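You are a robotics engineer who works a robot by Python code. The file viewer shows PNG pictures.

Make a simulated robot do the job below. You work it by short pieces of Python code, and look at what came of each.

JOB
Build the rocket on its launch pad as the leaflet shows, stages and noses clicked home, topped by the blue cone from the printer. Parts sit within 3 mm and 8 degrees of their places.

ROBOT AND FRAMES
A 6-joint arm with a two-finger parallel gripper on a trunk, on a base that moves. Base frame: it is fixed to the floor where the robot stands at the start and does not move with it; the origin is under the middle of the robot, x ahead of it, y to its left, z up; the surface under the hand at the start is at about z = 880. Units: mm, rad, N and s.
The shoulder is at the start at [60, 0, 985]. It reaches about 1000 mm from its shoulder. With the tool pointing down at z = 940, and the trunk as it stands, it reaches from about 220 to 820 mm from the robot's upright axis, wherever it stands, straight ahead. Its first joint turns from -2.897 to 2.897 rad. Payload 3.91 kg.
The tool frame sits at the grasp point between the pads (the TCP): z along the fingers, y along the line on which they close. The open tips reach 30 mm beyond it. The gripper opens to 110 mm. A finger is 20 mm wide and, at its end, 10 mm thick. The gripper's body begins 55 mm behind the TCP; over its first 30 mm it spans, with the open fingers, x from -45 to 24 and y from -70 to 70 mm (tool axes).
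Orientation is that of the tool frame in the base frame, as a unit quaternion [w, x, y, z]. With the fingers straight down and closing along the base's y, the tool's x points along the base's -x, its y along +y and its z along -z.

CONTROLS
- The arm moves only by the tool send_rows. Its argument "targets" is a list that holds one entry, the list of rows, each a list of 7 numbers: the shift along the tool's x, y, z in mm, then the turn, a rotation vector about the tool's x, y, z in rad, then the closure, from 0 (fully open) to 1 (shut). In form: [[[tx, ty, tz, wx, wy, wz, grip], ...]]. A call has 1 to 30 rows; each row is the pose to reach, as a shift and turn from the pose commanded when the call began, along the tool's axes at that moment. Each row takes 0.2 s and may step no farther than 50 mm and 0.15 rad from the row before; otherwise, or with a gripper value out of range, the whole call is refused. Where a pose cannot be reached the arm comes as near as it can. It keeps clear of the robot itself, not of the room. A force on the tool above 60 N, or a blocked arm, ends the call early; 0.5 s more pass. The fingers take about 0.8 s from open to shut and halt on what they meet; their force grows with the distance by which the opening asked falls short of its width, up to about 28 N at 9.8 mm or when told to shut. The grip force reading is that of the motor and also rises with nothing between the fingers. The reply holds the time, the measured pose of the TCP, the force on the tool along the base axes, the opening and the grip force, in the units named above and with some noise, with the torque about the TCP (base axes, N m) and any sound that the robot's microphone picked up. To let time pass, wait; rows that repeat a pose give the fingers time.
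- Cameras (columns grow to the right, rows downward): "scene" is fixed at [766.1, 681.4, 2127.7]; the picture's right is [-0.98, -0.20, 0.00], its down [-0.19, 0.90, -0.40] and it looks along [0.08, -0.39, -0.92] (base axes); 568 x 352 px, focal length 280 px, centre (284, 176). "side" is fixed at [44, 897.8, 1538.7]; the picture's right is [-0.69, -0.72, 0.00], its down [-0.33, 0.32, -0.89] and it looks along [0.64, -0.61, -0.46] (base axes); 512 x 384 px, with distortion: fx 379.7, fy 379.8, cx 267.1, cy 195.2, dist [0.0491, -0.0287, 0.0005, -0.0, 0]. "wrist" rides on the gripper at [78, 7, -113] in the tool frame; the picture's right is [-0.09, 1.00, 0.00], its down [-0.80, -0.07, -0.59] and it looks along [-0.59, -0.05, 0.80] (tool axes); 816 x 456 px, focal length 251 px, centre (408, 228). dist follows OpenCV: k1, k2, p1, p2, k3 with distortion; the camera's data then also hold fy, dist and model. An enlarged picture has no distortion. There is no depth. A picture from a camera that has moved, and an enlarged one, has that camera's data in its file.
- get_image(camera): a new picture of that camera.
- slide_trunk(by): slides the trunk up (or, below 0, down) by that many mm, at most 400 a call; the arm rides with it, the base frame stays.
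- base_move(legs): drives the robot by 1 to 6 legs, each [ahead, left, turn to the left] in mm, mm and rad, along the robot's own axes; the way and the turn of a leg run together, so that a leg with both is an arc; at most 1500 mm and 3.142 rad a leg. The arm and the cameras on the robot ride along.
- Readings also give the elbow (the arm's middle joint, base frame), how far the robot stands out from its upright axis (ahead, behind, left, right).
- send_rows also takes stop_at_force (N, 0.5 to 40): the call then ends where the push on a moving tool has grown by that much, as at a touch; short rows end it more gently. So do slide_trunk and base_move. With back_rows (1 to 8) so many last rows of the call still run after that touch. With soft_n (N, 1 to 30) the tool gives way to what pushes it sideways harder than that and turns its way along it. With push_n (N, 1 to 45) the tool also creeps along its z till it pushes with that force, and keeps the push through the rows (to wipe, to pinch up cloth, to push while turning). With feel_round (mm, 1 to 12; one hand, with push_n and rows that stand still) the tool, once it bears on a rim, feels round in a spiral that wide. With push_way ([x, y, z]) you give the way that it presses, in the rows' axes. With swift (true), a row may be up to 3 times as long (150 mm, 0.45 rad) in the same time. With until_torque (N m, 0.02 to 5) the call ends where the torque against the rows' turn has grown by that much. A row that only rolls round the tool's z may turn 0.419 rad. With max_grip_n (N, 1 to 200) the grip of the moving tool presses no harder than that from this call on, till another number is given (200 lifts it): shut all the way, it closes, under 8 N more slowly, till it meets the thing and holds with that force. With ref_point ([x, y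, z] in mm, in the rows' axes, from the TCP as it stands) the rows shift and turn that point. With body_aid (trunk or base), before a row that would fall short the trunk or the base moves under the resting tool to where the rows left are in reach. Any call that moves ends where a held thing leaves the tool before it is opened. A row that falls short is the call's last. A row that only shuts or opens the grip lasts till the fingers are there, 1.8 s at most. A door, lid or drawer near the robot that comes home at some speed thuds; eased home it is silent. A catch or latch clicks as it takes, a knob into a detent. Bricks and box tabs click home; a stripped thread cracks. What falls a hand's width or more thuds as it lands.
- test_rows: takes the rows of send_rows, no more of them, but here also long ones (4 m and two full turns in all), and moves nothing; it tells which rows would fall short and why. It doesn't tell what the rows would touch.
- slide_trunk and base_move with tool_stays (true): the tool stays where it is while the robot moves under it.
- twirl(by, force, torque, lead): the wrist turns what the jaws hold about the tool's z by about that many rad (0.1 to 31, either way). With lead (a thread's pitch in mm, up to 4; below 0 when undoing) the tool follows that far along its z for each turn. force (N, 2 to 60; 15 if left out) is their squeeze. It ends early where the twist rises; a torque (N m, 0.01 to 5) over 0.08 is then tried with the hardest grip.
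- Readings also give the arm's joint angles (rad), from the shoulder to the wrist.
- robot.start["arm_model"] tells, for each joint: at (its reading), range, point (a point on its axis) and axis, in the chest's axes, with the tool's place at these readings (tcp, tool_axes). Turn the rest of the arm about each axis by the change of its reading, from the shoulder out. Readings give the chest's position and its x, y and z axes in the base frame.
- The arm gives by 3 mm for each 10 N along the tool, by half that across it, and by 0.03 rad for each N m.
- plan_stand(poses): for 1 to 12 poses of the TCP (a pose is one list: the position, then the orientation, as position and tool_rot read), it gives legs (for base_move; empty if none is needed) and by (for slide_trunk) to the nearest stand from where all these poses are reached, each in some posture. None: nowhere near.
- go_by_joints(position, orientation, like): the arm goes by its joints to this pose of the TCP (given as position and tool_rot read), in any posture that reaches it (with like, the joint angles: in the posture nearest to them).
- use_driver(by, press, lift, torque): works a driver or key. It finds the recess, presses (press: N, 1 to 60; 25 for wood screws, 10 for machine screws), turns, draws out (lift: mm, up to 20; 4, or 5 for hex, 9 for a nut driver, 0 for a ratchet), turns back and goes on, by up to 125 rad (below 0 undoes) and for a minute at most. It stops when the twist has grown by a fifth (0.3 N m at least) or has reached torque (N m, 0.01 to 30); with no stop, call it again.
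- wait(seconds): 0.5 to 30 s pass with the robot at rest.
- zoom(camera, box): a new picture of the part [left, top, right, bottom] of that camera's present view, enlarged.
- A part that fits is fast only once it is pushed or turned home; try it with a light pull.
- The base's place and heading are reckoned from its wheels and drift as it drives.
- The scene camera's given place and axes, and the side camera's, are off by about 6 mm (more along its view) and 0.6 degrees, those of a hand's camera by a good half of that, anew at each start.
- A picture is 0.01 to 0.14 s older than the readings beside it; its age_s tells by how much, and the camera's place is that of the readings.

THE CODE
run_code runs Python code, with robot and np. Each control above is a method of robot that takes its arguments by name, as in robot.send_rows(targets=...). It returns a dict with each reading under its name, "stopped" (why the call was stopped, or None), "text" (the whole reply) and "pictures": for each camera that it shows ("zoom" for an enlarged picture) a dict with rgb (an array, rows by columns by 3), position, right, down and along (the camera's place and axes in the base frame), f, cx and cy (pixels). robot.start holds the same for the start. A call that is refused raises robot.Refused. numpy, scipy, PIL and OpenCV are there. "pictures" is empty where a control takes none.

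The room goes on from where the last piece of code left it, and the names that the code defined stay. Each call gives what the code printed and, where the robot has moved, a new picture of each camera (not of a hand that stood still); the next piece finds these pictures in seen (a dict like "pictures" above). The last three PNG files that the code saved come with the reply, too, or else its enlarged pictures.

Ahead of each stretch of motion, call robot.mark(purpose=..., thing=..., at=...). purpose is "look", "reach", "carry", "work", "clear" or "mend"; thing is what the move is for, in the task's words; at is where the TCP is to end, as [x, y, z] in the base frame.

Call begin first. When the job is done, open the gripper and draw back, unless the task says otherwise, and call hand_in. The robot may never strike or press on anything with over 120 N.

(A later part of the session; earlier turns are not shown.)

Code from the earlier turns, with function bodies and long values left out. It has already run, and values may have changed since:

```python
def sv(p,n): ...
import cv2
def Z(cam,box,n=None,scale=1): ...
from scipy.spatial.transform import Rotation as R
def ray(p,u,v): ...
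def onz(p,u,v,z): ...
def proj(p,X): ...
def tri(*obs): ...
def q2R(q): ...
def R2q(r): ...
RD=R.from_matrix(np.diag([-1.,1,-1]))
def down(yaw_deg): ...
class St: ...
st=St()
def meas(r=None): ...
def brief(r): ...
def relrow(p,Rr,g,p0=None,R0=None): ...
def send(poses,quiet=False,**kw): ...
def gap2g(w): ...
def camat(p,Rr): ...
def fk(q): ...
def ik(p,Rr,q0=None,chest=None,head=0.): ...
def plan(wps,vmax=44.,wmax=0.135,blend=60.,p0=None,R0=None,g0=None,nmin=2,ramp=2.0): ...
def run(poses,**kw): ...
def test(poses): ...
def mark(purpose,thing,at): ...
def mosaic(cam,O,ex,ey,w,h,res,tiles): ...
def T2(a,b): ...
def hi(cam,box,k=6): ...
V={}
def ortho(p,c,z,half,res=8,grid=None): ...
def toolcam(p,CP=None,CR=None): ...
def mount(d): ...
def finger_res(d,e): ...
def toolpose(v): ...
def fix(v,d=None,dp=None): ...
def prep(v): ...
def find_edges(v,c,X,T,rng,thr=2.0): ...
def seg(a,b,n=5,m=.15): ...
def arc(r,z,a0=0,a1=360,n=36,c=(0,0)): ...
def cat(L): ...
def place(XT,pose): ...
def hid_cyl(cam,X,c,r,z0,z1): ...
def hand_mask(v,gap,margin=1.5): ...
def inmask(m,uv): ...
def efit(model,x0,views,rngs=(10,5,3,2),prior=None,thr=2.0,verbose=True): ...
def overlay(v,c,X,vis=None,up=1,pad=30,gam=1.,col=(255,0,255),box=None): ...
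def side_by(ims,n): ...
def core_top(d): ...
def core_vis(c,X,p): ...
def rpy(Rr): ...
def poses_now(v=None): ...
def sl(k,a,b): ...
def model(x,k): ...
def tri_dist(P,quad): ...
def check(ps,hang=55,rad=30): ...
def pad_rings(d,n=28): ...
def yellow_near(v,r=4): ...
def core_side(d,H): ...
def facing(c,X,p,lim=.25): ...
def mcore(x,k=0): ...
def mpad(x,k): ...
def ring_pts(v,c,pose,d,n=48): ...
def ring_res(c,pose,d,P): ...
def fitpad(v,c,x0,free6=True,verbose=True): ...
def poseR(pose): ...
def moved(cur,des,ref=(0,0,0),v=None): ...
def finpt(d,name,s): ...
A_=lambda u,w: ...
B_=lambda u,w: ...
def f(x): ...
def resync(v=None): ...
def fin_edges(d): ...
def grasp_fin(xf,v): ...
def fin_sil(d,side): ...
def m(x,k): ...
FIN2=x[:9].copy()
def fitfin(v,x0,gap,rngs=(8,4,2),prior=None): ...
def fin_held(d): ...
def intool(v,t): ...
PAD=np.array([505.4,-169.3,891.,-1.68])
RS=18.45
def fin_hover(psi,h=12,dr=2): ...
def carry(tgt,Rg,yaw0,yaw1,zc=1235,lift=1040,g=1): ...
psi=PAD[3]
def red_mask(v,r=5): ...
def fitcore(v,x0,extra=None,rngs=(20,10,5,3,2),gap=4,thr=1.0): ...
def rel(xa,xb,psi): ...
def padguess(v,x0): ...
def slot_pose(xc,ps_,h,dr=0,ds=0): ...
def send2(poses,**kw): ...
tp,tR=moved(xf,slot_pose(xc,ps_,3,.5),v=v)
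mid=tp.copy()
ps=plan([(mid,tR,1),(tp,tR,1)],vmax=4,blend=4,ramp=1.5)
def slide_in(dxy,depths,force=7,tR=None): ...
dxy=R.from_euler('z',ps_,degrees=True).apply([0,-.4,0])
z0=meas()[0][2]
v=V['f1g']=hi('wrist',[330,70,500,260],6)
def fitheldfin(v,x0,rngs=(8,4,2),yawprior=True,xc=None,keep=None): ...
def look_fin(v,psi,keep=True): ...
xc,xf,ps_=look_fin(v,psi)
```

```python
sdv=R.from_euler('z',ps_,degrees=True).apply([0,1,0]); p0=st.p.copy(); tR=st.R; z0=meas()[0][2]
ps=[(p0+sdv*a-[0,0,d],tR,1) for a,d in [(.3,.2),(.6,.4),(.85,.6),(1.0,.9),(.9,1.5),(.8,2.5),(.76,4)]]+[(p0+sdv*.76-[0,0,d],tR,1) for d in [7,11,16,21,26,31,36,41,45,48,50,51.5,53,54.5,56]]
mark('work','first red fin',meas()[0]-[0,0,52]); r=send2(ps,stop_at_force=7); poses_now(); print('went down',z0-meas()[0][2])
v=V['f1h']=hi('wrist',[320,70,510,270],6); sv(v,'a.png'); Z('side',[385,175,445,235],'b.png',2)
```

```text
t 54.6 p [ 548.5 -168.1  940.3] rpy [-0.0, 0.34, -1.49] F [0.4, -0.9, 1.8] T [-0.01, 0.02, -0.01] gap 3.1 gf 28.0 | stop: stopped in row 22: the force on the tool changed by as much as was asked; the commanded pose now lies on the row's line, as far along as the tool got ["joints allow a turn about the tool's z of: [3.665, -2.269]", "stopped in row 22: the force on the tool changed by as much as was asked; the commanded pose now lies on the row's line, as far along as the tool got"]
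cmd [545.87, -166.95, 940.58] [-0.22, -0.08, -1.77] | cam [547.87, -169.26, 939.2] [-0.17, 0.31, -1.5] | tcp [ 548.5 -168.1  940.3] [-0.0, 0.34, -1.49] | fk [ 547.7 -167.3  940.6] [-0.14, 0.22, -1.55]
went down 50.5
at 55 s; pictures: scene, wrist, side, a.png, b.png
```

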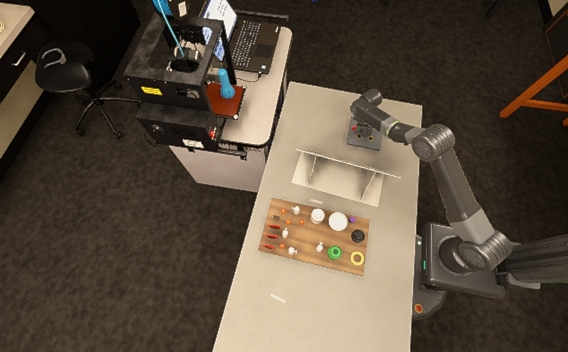

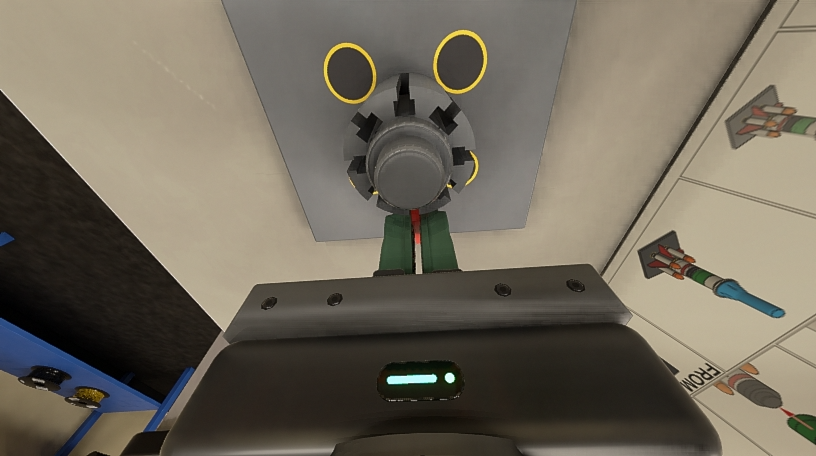

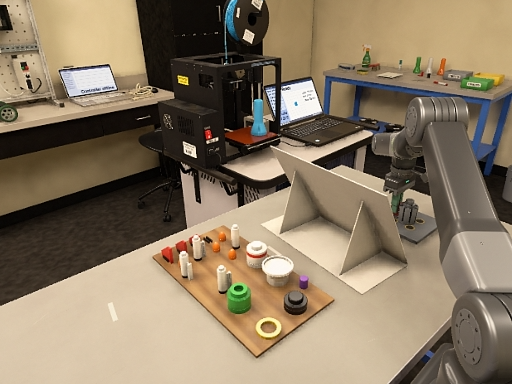

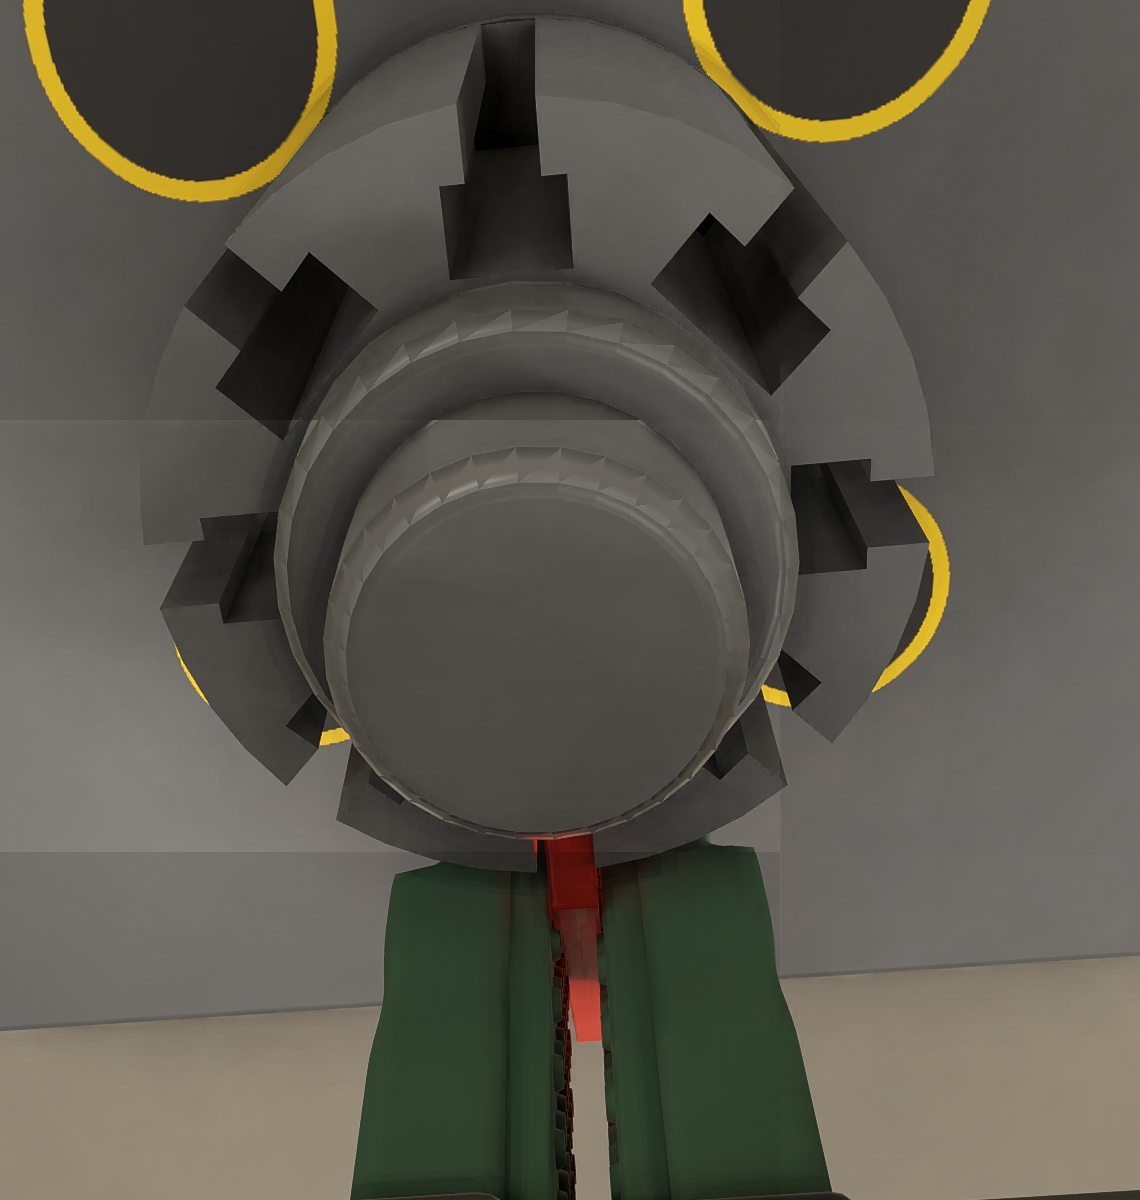

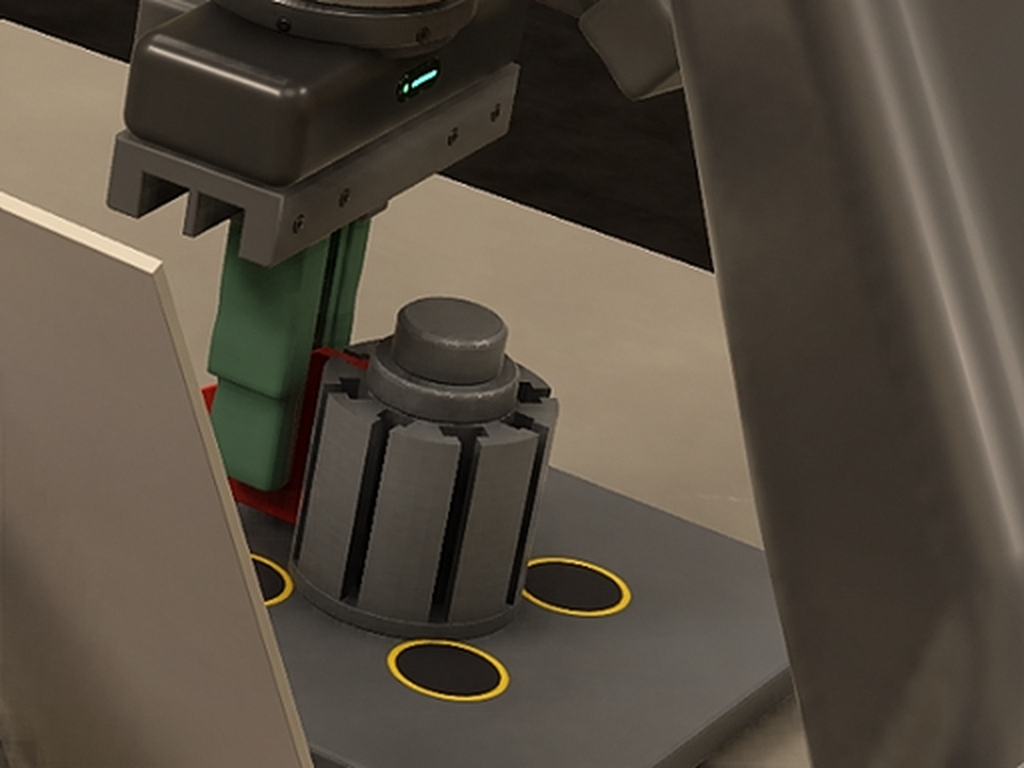

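```python
c=fix(v); xc=fitcore(v,[505.5,-169,946,-1.7],rngs=(24,12,6,3,2)); xf=intool(v,st.held); d=rel(xf,xc,xc[3]); print('radial %.2f side %.2f height %.2f'%(d[0]-RS,d[1],d[2]))
def ease(ps,k=2):
    """finish with two short steps so the arm has settled when it stands"""
    (pa,Ra,ga),(pb,Rb,gb)=ps[-2] if len(ps)>1 else (st.p,st.R,st.g),ps[-1]; rv=(Rb*Ra.inv()).as_rotvec()
    return ps[:-1]+[(pa+(pb-pa)*s,R.from_rotvec(rv*s)*Ra,gb) for s in ([.75,.96,1] if k==2 else [.85,1])]
def go_back(tgt,Rg,yaw0,yaw1,g0,g1,lift=1040,zc=1215,up=1075):
    p=st.p; f=lambda s:down(yaw0+(yaw1-yaw0)*s)
    a=np.array([p[0]+(620-p[0])*.4,-10,zc]); b=np.array([tgt[0]+(640-tgt[0])*.7,240,zc])
    return ease(plan([([p[0],p[1],lift],st.R,g0),(a,f(.35),(g0+g1)/2),(b,f(.7),g1),([tgt[0]+(b[0]-tgt[0])*.12,tgt[1]+(b[1]-tgt[1])*.12,up],Rg,g1),(tgt,Rg,g1)],blend=110))
def let_go(gap,thing):
    mark('clear',thing,meas()[0]+[0,0,90]); r=send([(st.p,st.R,gap2g(gap))]); assert r['finger_gap']>gap-3; return r
FIN0=np.array([834.75,364.0,884.6,-1.67])
def fin_at(j): return np.r_[FIN0[:3]+R.from_euler('z',FIN0[3],degrees=True).apply([0,45*j,0]),FIN0[3],0,0]
def to_fin(j,yaw0,name):
    x=fin_at(j); Rg=down(x[3]); tgt=x[:3]+R.from_euler('z',x[3],degrees=True).apply([23.5,0,95])
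    ps=go_back(tgt,Rg,yaw0,x[3],st.g,gap2g(24)); o=check(ps,hang=30,rad=20)
    assert o[:,0].max()<1 and o[:,1].min()>20
    mark('reach',name,tgt-[0,0,50]); r=run(ps); poses_now()
    v=hi('wrist',[350,110,482,230],6); x=fitfin(v,x,24,rngs=(24,12,6,3,2)); side_by([fitfin.im(1.5)],'a.png'); return v,x
assert d[2]<-50
let_go(22,'first red fin'); resync()
v,xf=to_fin(1,-1.7,'second red fin')
```

```text
x [506.03, -168.62, 946.07, -1.5] 
 sd [0.01, 0.01, 0.04, 0.02] n [169] rms 0.4
radial -0.55 side 0.25 height -51.09
t 55.4 p [ 549.5 -166.6  939.6] rpy [-0.01, 0.46, -1.49] F [0.9, 0.9, -0.1] T [0.0, -0.01, 0.0] gap 22.1 gf 0.0 | stop: None ['mean force: [0.22, -0.08, 0.07]', "joints allow a turn about the tool's z of: [3.665, -2.269]"]
rows 26 ikerr 0.0 hand-leaflet 40 arm-leaflet 89 maxdq 0.11 q4min 0.25 q6max 1.60 q7 -0.76..0.15
t 61.5 p [859.8 409.  982.6] rpy [-0.11, -0.12, -1.6] F [0.5, 0.4, -0.5] T [0.03, 0.02, -0.02] gap 23.1 gf 0.0 | stop: None ["joints allow a turn about the tool's z of: [2.793, -3.142]"]
cmd [859.55, 408.3, 979.6] [0.0, 0.0, -1.67] | cam [859.88, 408.48, 982.27] [-0.22, -0.11, -1.54] | tcp [859.8 409.  982.6] [-0.11, -0.12, -1.6] | fk [859.5 408.3 982.6] [-0.12, -0.1, -1.69]
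x [835.78, 408.76, 887.25, -1.62, -0.12, 2.06] 
 sd [0.11, 0.05, 0.27, 0.06, 0.07, 0.1] n [81] rms 0.45
fin in tool [24.27, -0.01, 94.98] [-0.04, 2.16, 0.07]
at 62 s; pictures: scene, wrist, side, a.png
```

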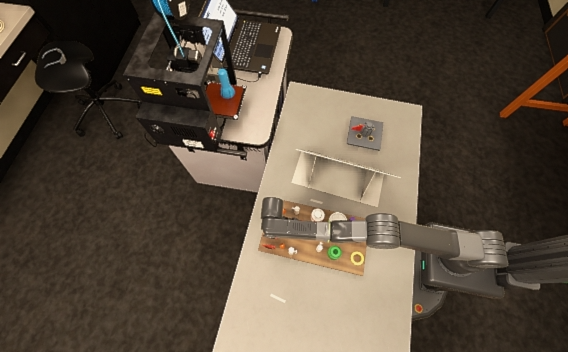

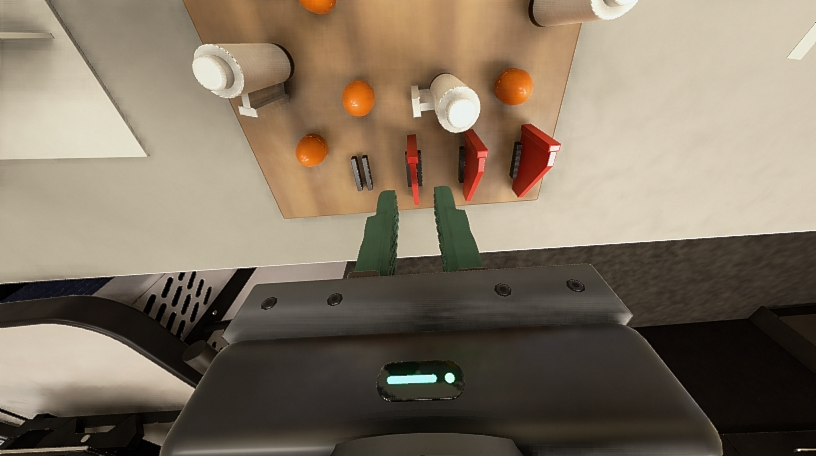

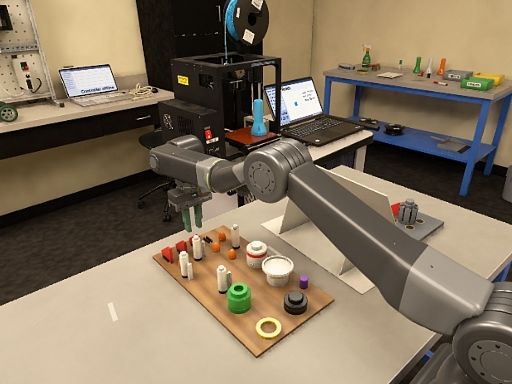

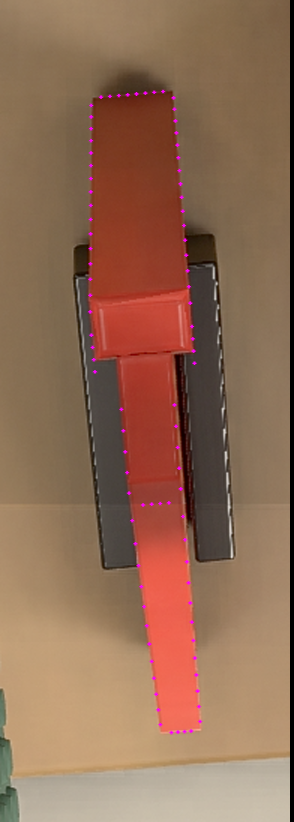

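```python
def hi(cam,box,k=6):
    W,H={'wrist':(816,456),'side':(512,384),'scene':(568,352)}[cam]
    base=robot.get_image(camera=cam)['pictures'][cam]; bim=np.asarray(base['rgb']).astype(np.float32)
    w,h=W/k,H/k; ov=8
    x0,y0,x1,y1=[int(v) for v in (max(0,box[0]),max(0,box[1]),min(W,box[2]),min(H,box[3]))]
    sh=((y1-y0)*k,(x1-x0)*k); acc=np.zeros(sh+(3,),np.float32); wt=np.zeros(sh,np.float32)
    F=base['f']*k; cx=(base['cx']-x0)*k; cy=(base['cy']-y0)*k
    nx=max(1,int(np.ceil((x1-x0-ov)/(w-ov)))); ny=max(1,int(np.ceil((y1-y0-ov)/(h-ov))))
    P=[];M=[]
    for l in (np.linspace(x0,x1-w,nx) if nx>1 else [min(x0,W-w)]):
        for t in (np.linspace(y0,y1-h,ny) if ny>1 else [min(y0,H-h)]):
            l=int(round(l)); t=int(round(t))
            p=robot.zoom(camera=cam,box=[l,t,int(l+w),int(t+h)])['pictures']['zoom']
            s=p['f']/F; A=np.array([[s,0,p['cx']-.5-s*(cx-.5)],[0,s,p['cy']-.5-s*(cy-.5)]])
            im=np.asarray(p['rgb']).astype(np.float32); im*=np.clip(bim[t:int(t+h),l:int(l+w)].mean((0,1))/im.mean((0,1)),.6,1.6)
            yy,xx=np.mgrid[:im.shape[0],:im.shape[1]]; ww=np.clip(np.minimum(np.minimum(xx+1,im.shape[1]-xx),np.minimum(yy+1,im.shape[0]-yy))/(ov*k),1e-3,1).astype(np.float32)
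            o=cv2.warpAffine(im,A,sh[::-1],flags=cv2.INTER_CUBIC|cv2.WARP_INVERSE_MAP,borderMode=cv2.BORDER_REPLICATE)
            m=cv2.warpAffine(ww,A,sh[::-1],flags=cv2.INTER_LINEAR|cv2.WARP_INVERSE_MAP)
            acc+=o*m[...,None]; wt+=m; P.append(p['position']); M.append(np.stack([p['right'],p['down'],p['along']],1))
    Mm=R.from_matrix(np.array(M)).mean().as_matrix()
    return dict(rgb=np.clip(acc/np.maximum(wt,1e-6)[...,None],0,255).astype(np.uint8),position=np.mean(P,0),right=Mm[:,0],down=Mm[:,1],along=Mm[:,2],f=F,cx=cx,cy=cy,cam=cam,read=st.last,age=base.get('age_s'))
upright=lambda x:np.array(x[4:6])/.08
v=hi('wrist',[350,110,482,230],6); xf=fitfin(v,fin_at(1)+[0,0,0,0,0,0],24,rngs=(10,6,3,2),prior=upright); im1=fitfin.im(1.5)
def take_fin(xf,v,name):
    resync(v); Rg=down(xf[3]); tgt=np.array(xf[:3])+R.from_euler('z',xf[3],degrees=True).apply([23.5,0,45.5])
    ps=plan([(tgt+[0,0,35],Rg,st.g),(tgt,Rg,st.g)],vmax=10,ramp=1.5,blend=20)
    mark('reach',name,tgt); r=send2(ps,stop_at_force=6)
    if r['stopped']: return None
    w=hi('wrist',[350,140,482,280],6); x=fitheldfin(w,xf,rngs=(16,8,4,2),yawprior=False)
    if abs(st.held[0][1])>2.5 or abs(st.held[0][0]-23.5)>2.5: sv(w,'b.png'); return None
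    r=send([(st.p,st.R,1.0)]); poses_now()
    w=hi('wrist',[350,140,482,280],6); t=st.held[0].copy(); t[1]=0; x=fitheldfin(w,intool(w,(t,st.held[1])),rngs=(10,5,3,2))
    side_by([overlay(w,fix(w),fitheldfin.X,up=1.5,pad=80,gam=.7)],'b.png'); return w
assert abs(xf[0]-836)<2.5 and abs(xf[2]-885)<3
w=take_fin(xf,v,'second red fin'); side_by([im1],'a.png')
```

```text
x [836.52, 408.78, 884.87, -1.73, -0.06, 0.07] 
 sd [0.13, 0.04, 0.35, 0.07, 0.05, 0.07] n [75] rms 0.39
fin in tool [23.53, 0.04, 97.36] [-0.15, 0.18, 0.19]
t 64.1 p [860.2 408.3 929.9] rpy [-0.11, -0.12, -1.6] F [0.3, 0.3, 0.2] T [0.03, -0.01, -0.01] gap 23.1 gf 0.0 | stop: None ["joints allow a turn about the tool's z of: [2.793, -3.142]"]
x [836.29, 407.89, 885.33, -1.6, -0.05, 0.15] 
 sd [0.08, 0.03, 0.15, 0.58, 0.06, 0.05] n [72] rms 0.23
fin in tool [23.68, 0.18, 44.52] [-0.09, 0.29, 0.13]
t 64.8 p [859.8 407.9 928.4] rpy [-0.11, -0.0, -1.6] F [-0.5, 0.2, -0.7] T [0.02, -0.02, 0.02] gap 3.1 gf 27.4 | stop: None ['mean force: [0.15, 0.18, -0.26]', "joints allow a turn about the tool's z of: [2.793, -3.142]"]
cmd [860.01, 408.07, 930.37] [0.0, 0.0, -1.73] | cam [859.24, 406.99, 929.93] [-0.16, -0.08, -1.47] | tcp [859.8 407.9 928.4] [-0.11, -0.0, -1.6] | fk [859.2 408.2 929.9] [-0.13, -0.04, -1.57]
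x [836.28, 407.31, 885.67, -1.57, -0.18, 0.25] 
 sd [0.09, 0.04, 0.15, 0.1, 0.05, 0.05] n [71] rms 0.27
fin in tool [23.02, -0.14, 44.23] [0.02, 0.32, 0.1]
at 65 s; pictures: scene, wrist, side, b.png, a.png
```

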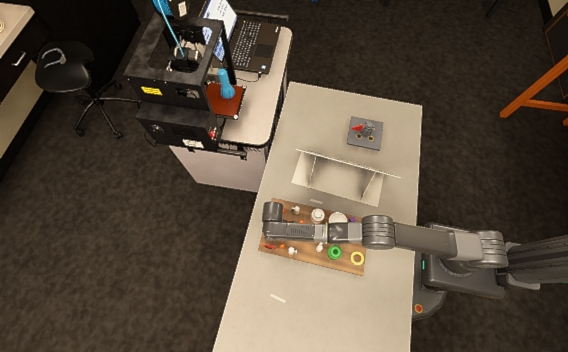

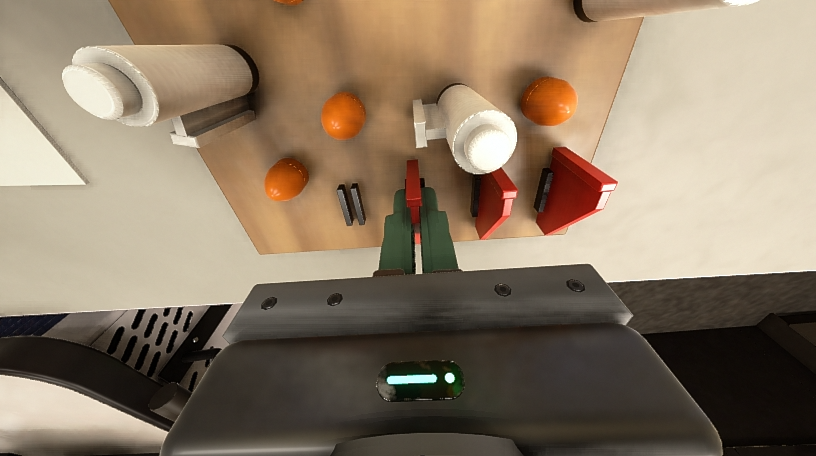

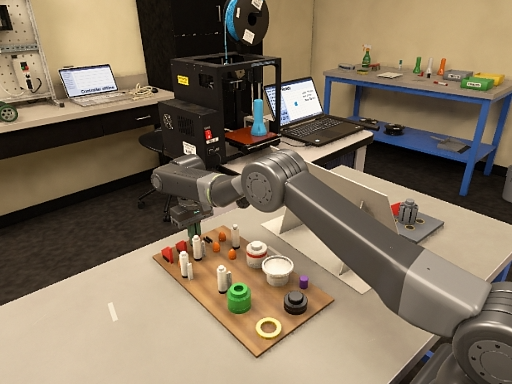

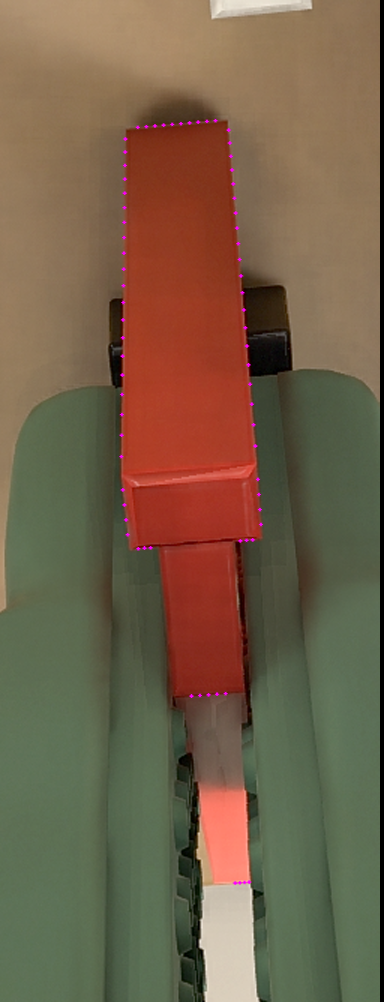

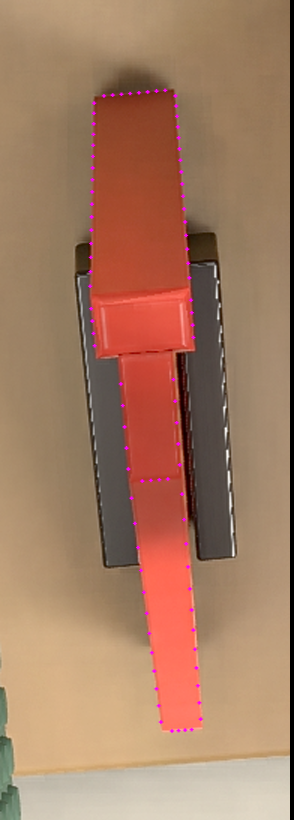

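```python
PAD=np.array([506.,-169.2,891.,-1.68])
def carry_fin(psi,name,key):
    tgt,Rg=fin_hover(psi,h=11,dr=2); ps=ease(carry(tgt,Rg,-1.7,psi)); o=check(ps,hang=45,rad=35); print(tgt)
    assert o[:,0].max()<1 and o[:,1].min()>20 and o[:,3].max()<.2
    mark('carry',name,tgt-[0,0,62]); r=run(ps); poses_now()
    v=V[key]=hi('wrist',[330,40,490,260],6); return (v,*look_fin(v,psi,False))
psi=PAD[3]-90
v,xc,xf,ps_=carry_fin(psi,'second red fin','f2e')
```

```text
rows 28 ikerr 0.0 hand-leaflet 45 arm-leaflet 113 maxdq 0.11 q4min 0.22 q6max 1.67 q7 0.15..0.73
[ 504.9 -212.7 1002.2]
t 71.2 p [ 503.7 -212.7  999.2] rpy [-0.24, 0.08, -91.46] F [1.1, 1.2, -0.8] T [-0.02, 0.02, -0.02] gap 3.1 gf 28.2 | stop: None ["joints allow a turn about the tool's z of: [2.269, -3.665]"]
cmd [504.86, -212.66, 1002.23] [0.0, 0.0, -91.68] | cam [502.91, -212.64, 999.66] [-0.32, -0.09, -91.45] | tcp [ 503.7 -212.7  999.2] [-0.24, 0.08, -91.46] | fk [ 504.  -213.4 1000.6] [-0.2, 0.0, -91.56]
pad [504.18, -169.0, 891.63, -1.69] sd [0.01, 0.01, 0.04, 0.01] n [31 33 21 23] rms 0.22
x [503.94, -168.98, 947.33, -1.42] 
 sd [0.01, 0.02, 0.07, 0.03] n [188] rms 0.24
x [503.19, -189.9, 954.97, -91.54, 0.16, 0.3] 
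 sd [0.03, 0.08, 0.15, 0.1, 0.05, 0.05] n [72] rms 0.27
fin in tool [22.81, -0.06, 44.65] [-0.01, 0.24, 0.09]
fin in slot: radial 2.48 side -0.24 height 7.64 yaw -0.12 tilt -0.30 0.15 | core-pad [-0.01, -0.24, 55.7]
at 71 s; pictures: scene, wrist, side, a.png
```

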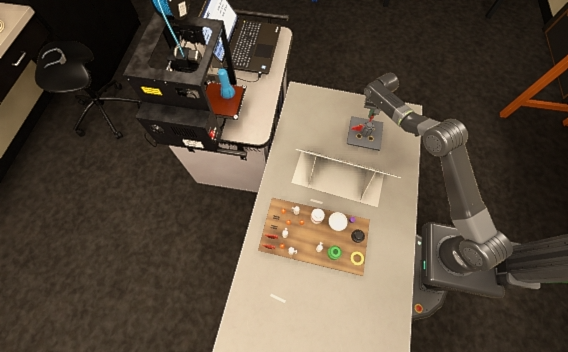

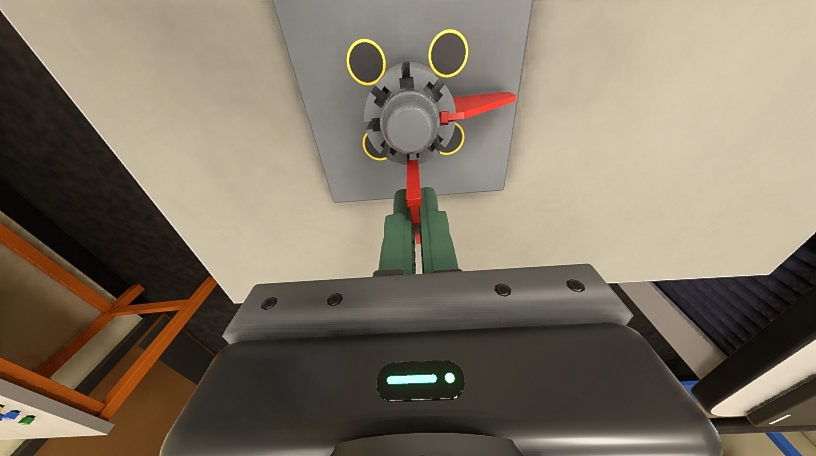

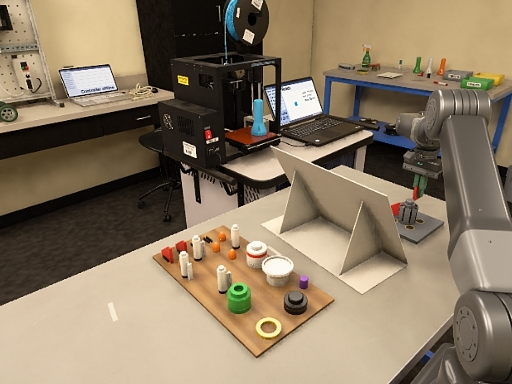

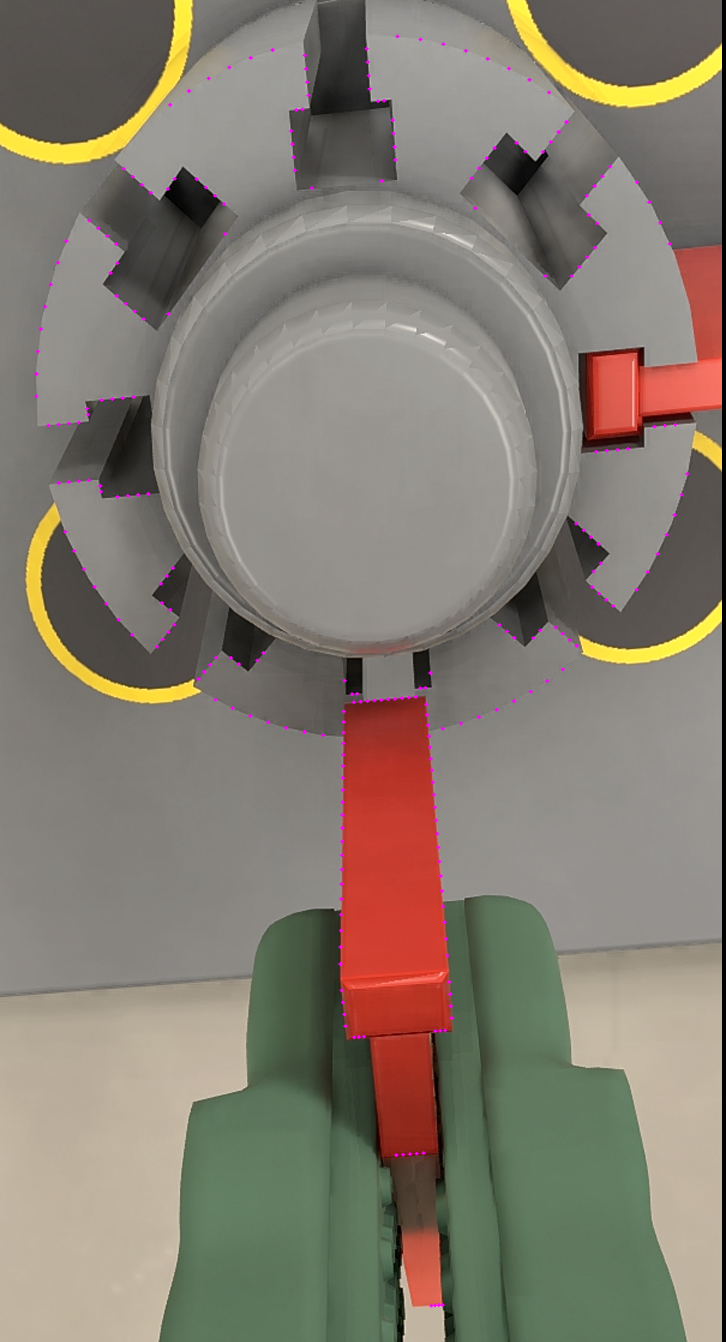

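```python
def insert(xf,xc,ps_,v,name,depth=51.3,force=6,des=None):
    h=xf[2]-xc[2]; tp,tR=moved(xf,slot_pose(xc,ps_,h) if des is None else des,v=v); p0=st.p.copy()
    rv=(tR*st.R.inv()).as_rotvec(); ps=[]
    n=3 if np.linalg.norm(tp-p0)>1.2 else 2
    hs=np.linspace(h,min(h,max(2.5,h*.4)),n+1)[1:]
    for s,hh in zip([.5,.9,1] if n==3 else [.7,1],hs): ps.append((p0+(tp-p0)*s-[0,0,h-hh],R.from_rotvec(rv*s)*st.R,1))
    z=[a for a in [5,3.5,2,.8,-.4,-1.6] if a<hs[-1]-.5]+[-3.5,-7]+list(np.arange(-11.5,-depth+4,-4.8))+[-depth+2.5,-depth+.5,-depth-1,-depth-2.5,-depth-4,-depth-5.5]
    ps+=[(tp-[0,0,h-a],tR,1) for a in z]
    z0=meas()[0][2]; mark('work',name,meas()[0]-[0,0,h+depth]); r=send2(ps[:30],stop_at_force=force); dz=z0-meas()[0][2]; print('went down %.1f of %.1f'%(dz,h+depth)); return dz>h+depth-3
def check_in(key,psi,gap=4):
    v=V[key]=hi('wrist',[325,75,500,235],6); xp=fitpad(v,fix(v),padguess(v,PAD)); xc=fitcore(v,xp+[0,0,55.8,0],rngs=(12,6,3,2),gap=gap); xf=intool(v,st.held)
    ps_=xc[3]+round((psi-xc[3])/45)*45; d=rel(xf,xc,ps_); print('radial %.2f side %.2f height %.2f'%(d[0]-RS,d[1],d[2])); sv(v,'a.png'); return v,xc,d
ok=insert(xf,xc,ps_,v,'second red fin')
if ok: v,xc,d=check_in('f2h',psi)
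else: v=V['f2f']=hi('wrist',[330,50,490,260],6); xc,xf,ps_=look_fin(v,psi)
```

```text
t 76.4 p [ 505.4 -210.5  940.5] rpy [0.32, 0.17, -91.46] F [-0.6, 0.3, 0.2] T [-0.01, 0.0, -0.01] gap 3.1 gf 28.1 | stop: stopped in row 23: the force on the tool changed by as much as was asked; the commanded pose now lies on the row's line, as far along as the tool got ["joints allow a turn about the tool's z of: [2.269, -3.665]", "stopped in row 23: the force on the tool changed by as much as was asked; the commanded pose now lies on the row's line, as far along as the tool got"]
went down 58.7 of 58.9
pad [505.78, -168.97, 891.85, -1.73] sd [0.01, 0.01, 0.05, 0.02] n [14 20  1 11] rms 0.56
x [506.18, -168.96, 947.65, -0.8] 
 sd [0.01, 0.02, 0.04, 0.02] n [149] rms 0.38
radial -0.54 side 0.30 height -51.13
at 76 s; pictures: scene, wrist, side, a.png
```

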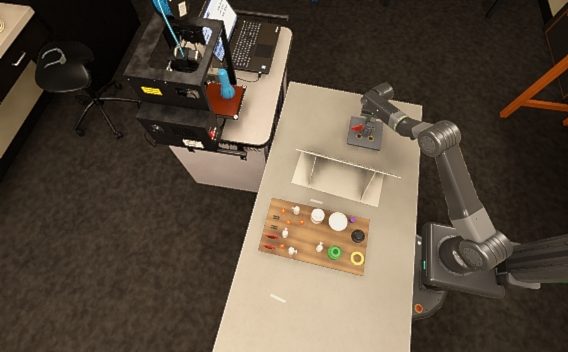

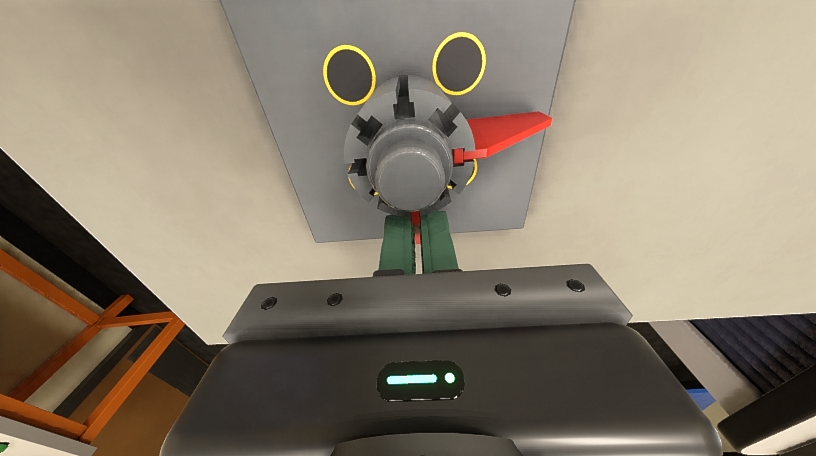

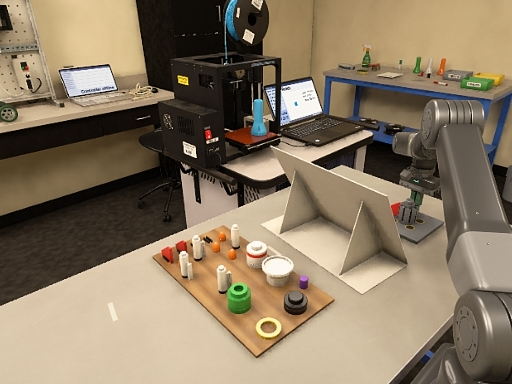

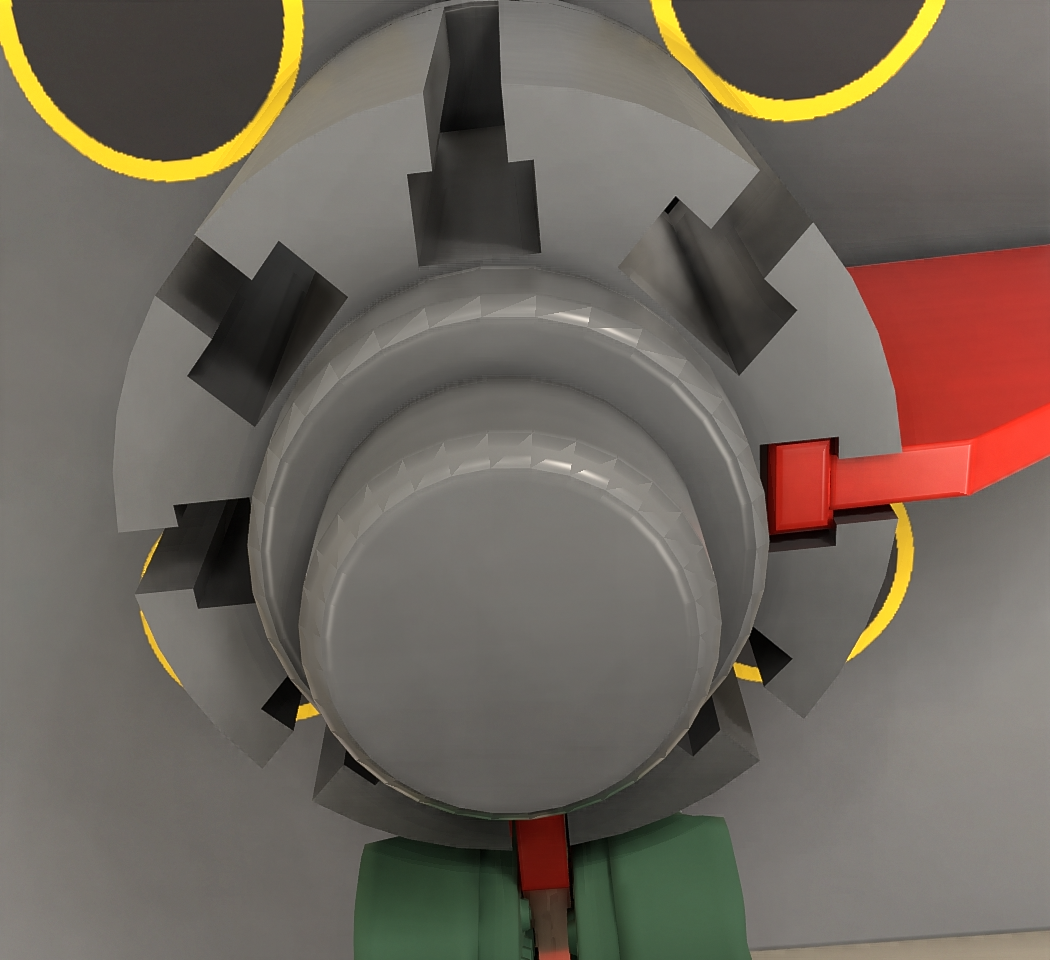

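```python
def to_fin(j,yaw0,name):
    x=fin_at(j); Rg=down(x[3]); tgt=x[:3]+R.from_euler('z',x[3],degrees=True).apply([23.5,0,95])
    ps=go_back(tgt,Rg,yaw0,x[3],st.g,gap2g(24)); o=check(ps,hang=30,rad=20)
    assert o[:,0].max()<1 and o[:,1].min()>20 and o[:,3].max()<.2
    mark('reach',name,tgt-[0,0,50]); r=run(ps); poses_now()
    v=hi('wrist',[350,110,482,230],6); x=fitfin(v,x,24,rngs=(20,12,6,3,2),prior=upright); side_by([overlay(v,fix(v),place(fin_sil(FIN2,0),x)[0],up=1.5,pad=120,gam=.7)],'a.png'); return v,x
let_go(22,'second red fin'); resync()
v,xf=to_fin(2,psi,'third red fin')
if np.abs(xf[:3]-fin_at(2)[:3]).max()<3 and len(efit.E[0][0])>55: w=take_fin(xf,v,'third red fin')
```

```text
t 77.1 p [ 504.3 -210.2  940.9] rpy [0.24, 0.25, -91.46] F [0.2, 0.0, 0.1] T [-0.01, 0.0, -0.02] gap 22.3 gf 0.1 | stop: None ['mean force: [0.08, -0.17, 0.43]', "joints allow a turn about the tool's z of: [2.269, -3.665]"]
rows 28 ikerr 0.0 hand-leaflet 40 arm-leaflet 100 maxdq 0.11 q4min 0.20 q6max 1.61 q7 0.19..0.72
t 83.6 p [862.8 453.1 976.9] rpy [-0.46, -0.12, -1.6] F [-0.3, -0.8, 0.6] T [0.01, 0.01, -0.02] gap 23.2 gf 0.0 | stop: None ["joints allow a turn about the tool's z of: [2.793, -3.142]"]
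cmd [860.86, 453.28, 979.6] [0.0, 0.0, -1.67] | cam [862.59, 451.7, 976.97] [-0.47, -0.08, -1.68] | tcp [862.8 453.1 976.9] [-0.46, -0.12, -1.6] | fk [861.5 453.  977.2] [-0.44, 0.0, -1.75]
x [837.56, 453.08, 885.59, -1.68, -0.04, 0.01] 
 sd [0.1, 0.04, 0.25, 0.06, 0.05, 0.06] n [82] rms 0.35
fin in tool [25.18, 1.41, 91.34] [-0.43, 0.09, 0.01]
t 86.0 p [862.2 453.6 931.5] rpy [0.11, 0.12, -1.72] F [-0.2, 0.7, -0.1] T [0.03, 0.01, 0.0] gap 23.2 gf 0.1 | stop: None ["joints allow a turn about the tool's z of: [2.793, -3.142]"]
x [836.63, 453.49, 885.61, -1.91, 0.02, 0.05] 
 sd [0.08, 0.03, 0.14, 0.54, 0.06, 0.05] n [73] rms 0.16
fin in tool [23.52, 0.48, 46.64] [0.11, 0.01, 0.07]
t 86.7 p [860.3 453.3 931.3] rpy [0.11, 0.23, -1.72] F [0.5, -0.2, -0.3] T [0.02, 0.02, 0.01] gap 3.2 gf 27.9 | stop: None ['mean force: [-0.05, -0.09, -0.23]', "joints allow a turn about the tool's z of: [2.793, -3.142]"]
cmd [861.05, 452.4, 931.09] [0.0, 0.0, -1.68] | cam [860.75, 452.32, 931.56] [0.04, 0.1, -1.74] | tcp [860.3 453.3 931.3] [0.11, 0.23, -1.72] | fk [859.8 453.  931.5] [0.05, 0.22, -1.77]
x [837.39, 452.93, 885.59, -1.84, -0.03, 0.04] 
 sd [0.08, 0.03, 0.15, 0.1, 0.05, 0.05] n [73] rms 0.21
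fin in tool [23.29, -0.12, 46.01] [0.06, -0.07, 0.1]
at 87 s; pictures: scene, wrist, side, a.png, b.png
```

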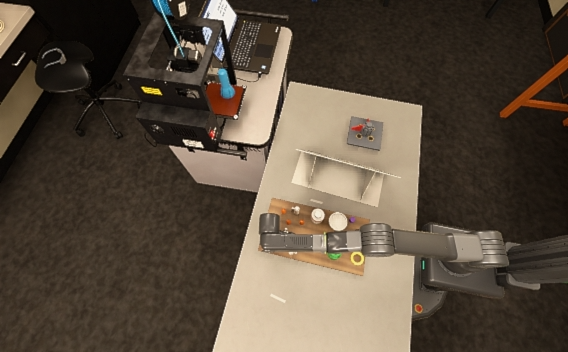

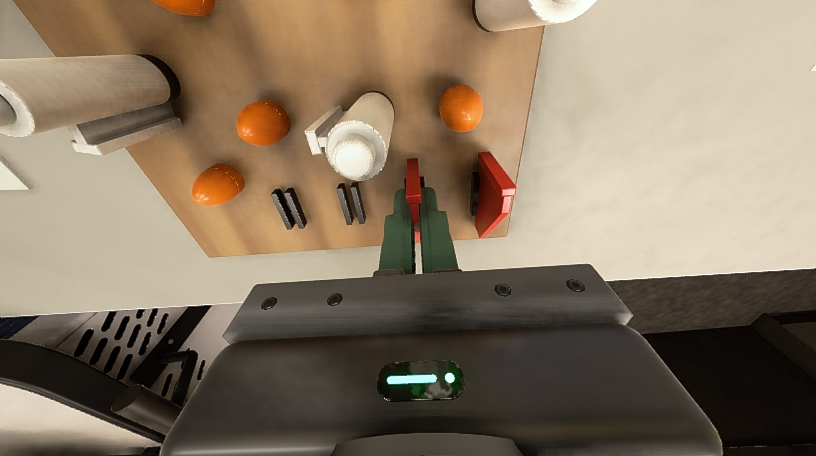

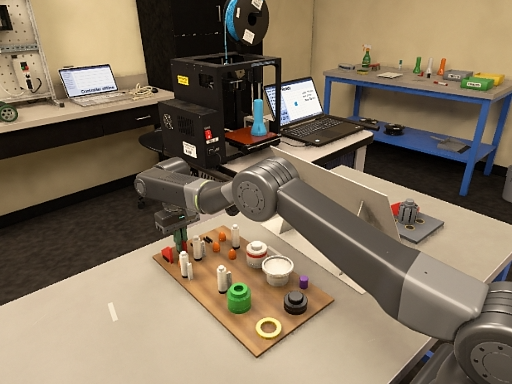

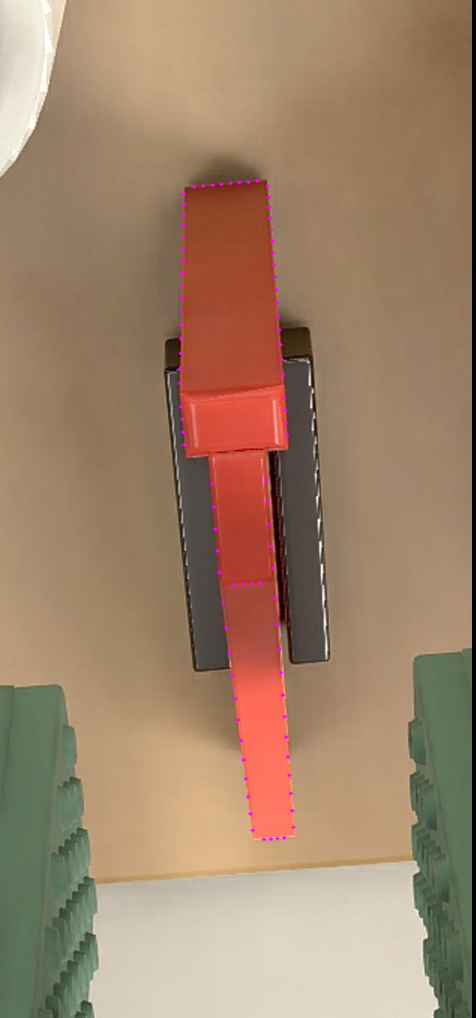

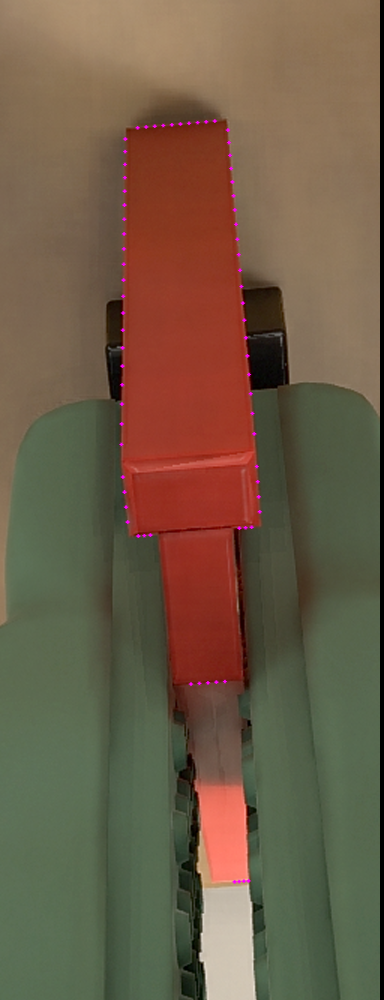

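```python
PAD=np.array([505.6,-169.1,891.3,-1.7])
def carry(tgt,Rg,yaw0,yaw1,zc=1235,lift=1040,g=1):
    p=st.p; f=lambda s:down(yaw0+(yaw1-yaw0)*s)
    a=np.array([p[0]+(640-p[0])*.6,min(p[1]-40,270),zc]); b=np.array([tgt[0]+(640-tgt[0])*.4,50,zc])
    return plan([([p[0],p[1],lift],st.R,g),(a,f(.33),g),(b,f(.62),g),([tgt[0],tgt[1],max(tgt[2]+70,1110)],f(.95),g),(tgt+[0,0,35],Rg,g),(tgt,Rg,g)],blend=110,wmax=.145)
def carry_fin(psi,name,key):
    tgt,Rg=fin_hover(psi,h=12,dr=2.5); ps=ease(carry(tgt,Rg,-1.7,psi)); o=check(ps,hang=45,rad=35); print(tgt)
    assert o[:,0].max()<1 and o[:,1].min()>20 and o[:,3].max()<.3
    mark('carry',name,tgt-[0,0,62]); r=run(ps); poses_now()
    v=V[key]=hi('wrist',[330,40,490,260],6); return (v,*look_fin(v,psi,False))
psi=PAD[3]-180
v,xc,xf,ps_=carry_fin(psi,'third red fin','f3e')
```

```text
rows 30 ikerr 0.0 hand-leaflet 45 arm-leaflet 159 maxdq 0.11 q4min 0.18 q6max 1.67 q7 0.20..2.29
[ 461.4 -167.9 1005. ]
t 93.7 p [ 461.  -164.7 1000.7] rpy [-0.23, -0.12, 178.4] F [-0.4, 0.2, -0.6] T [-0.03, -0.04, -0.05] gap 3.1 gf 28.1 | stop: None ["joints allow a turn about the tool's z of: [0.698, -5.236]"]
cmd [461.38, -167.91, 1005.01] [0.0, 0.0, 178.3] | cam [461.08, -164.38, 1002.49] [-0.21, -0.34, 178.39] | tcp [ 461.  -164.7 1000.7] [-0.23, -0.12, 178.4] | fk [ 461.4 -164.5 1001.5] [-0.1, -0.06, 178.45]
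pad [503.72, -167.46, 892.16, -1.79] sd [0.01, 0.01, 0.03, 0.01] n [36 22 23 31] rms 0.25
x [503.97, -167.23, 947.83, -0.87] 
 sd [0.02, 0.01, 0.07, 0.03] n [169] rms 0.21
x [484.08, -164.81, 956.16, 178.29, 0.2, 0.47] 
 sd [0.09, 0.03, 0.15, 0.1, 0.05, 0.06] n [72] rms 0.28
fin in tool [23.27, -0.05, 46.19] [-0.03, -0.14, 0.1]
fin in slot: radial 1.47 side -2.12 height 8.33 yaw -0.84 tilt -0.19 -0.47 | core-pad [-0.24, -0.24, 55.67]
at 94 s; pictures: scene, wrist, side, a.png
```

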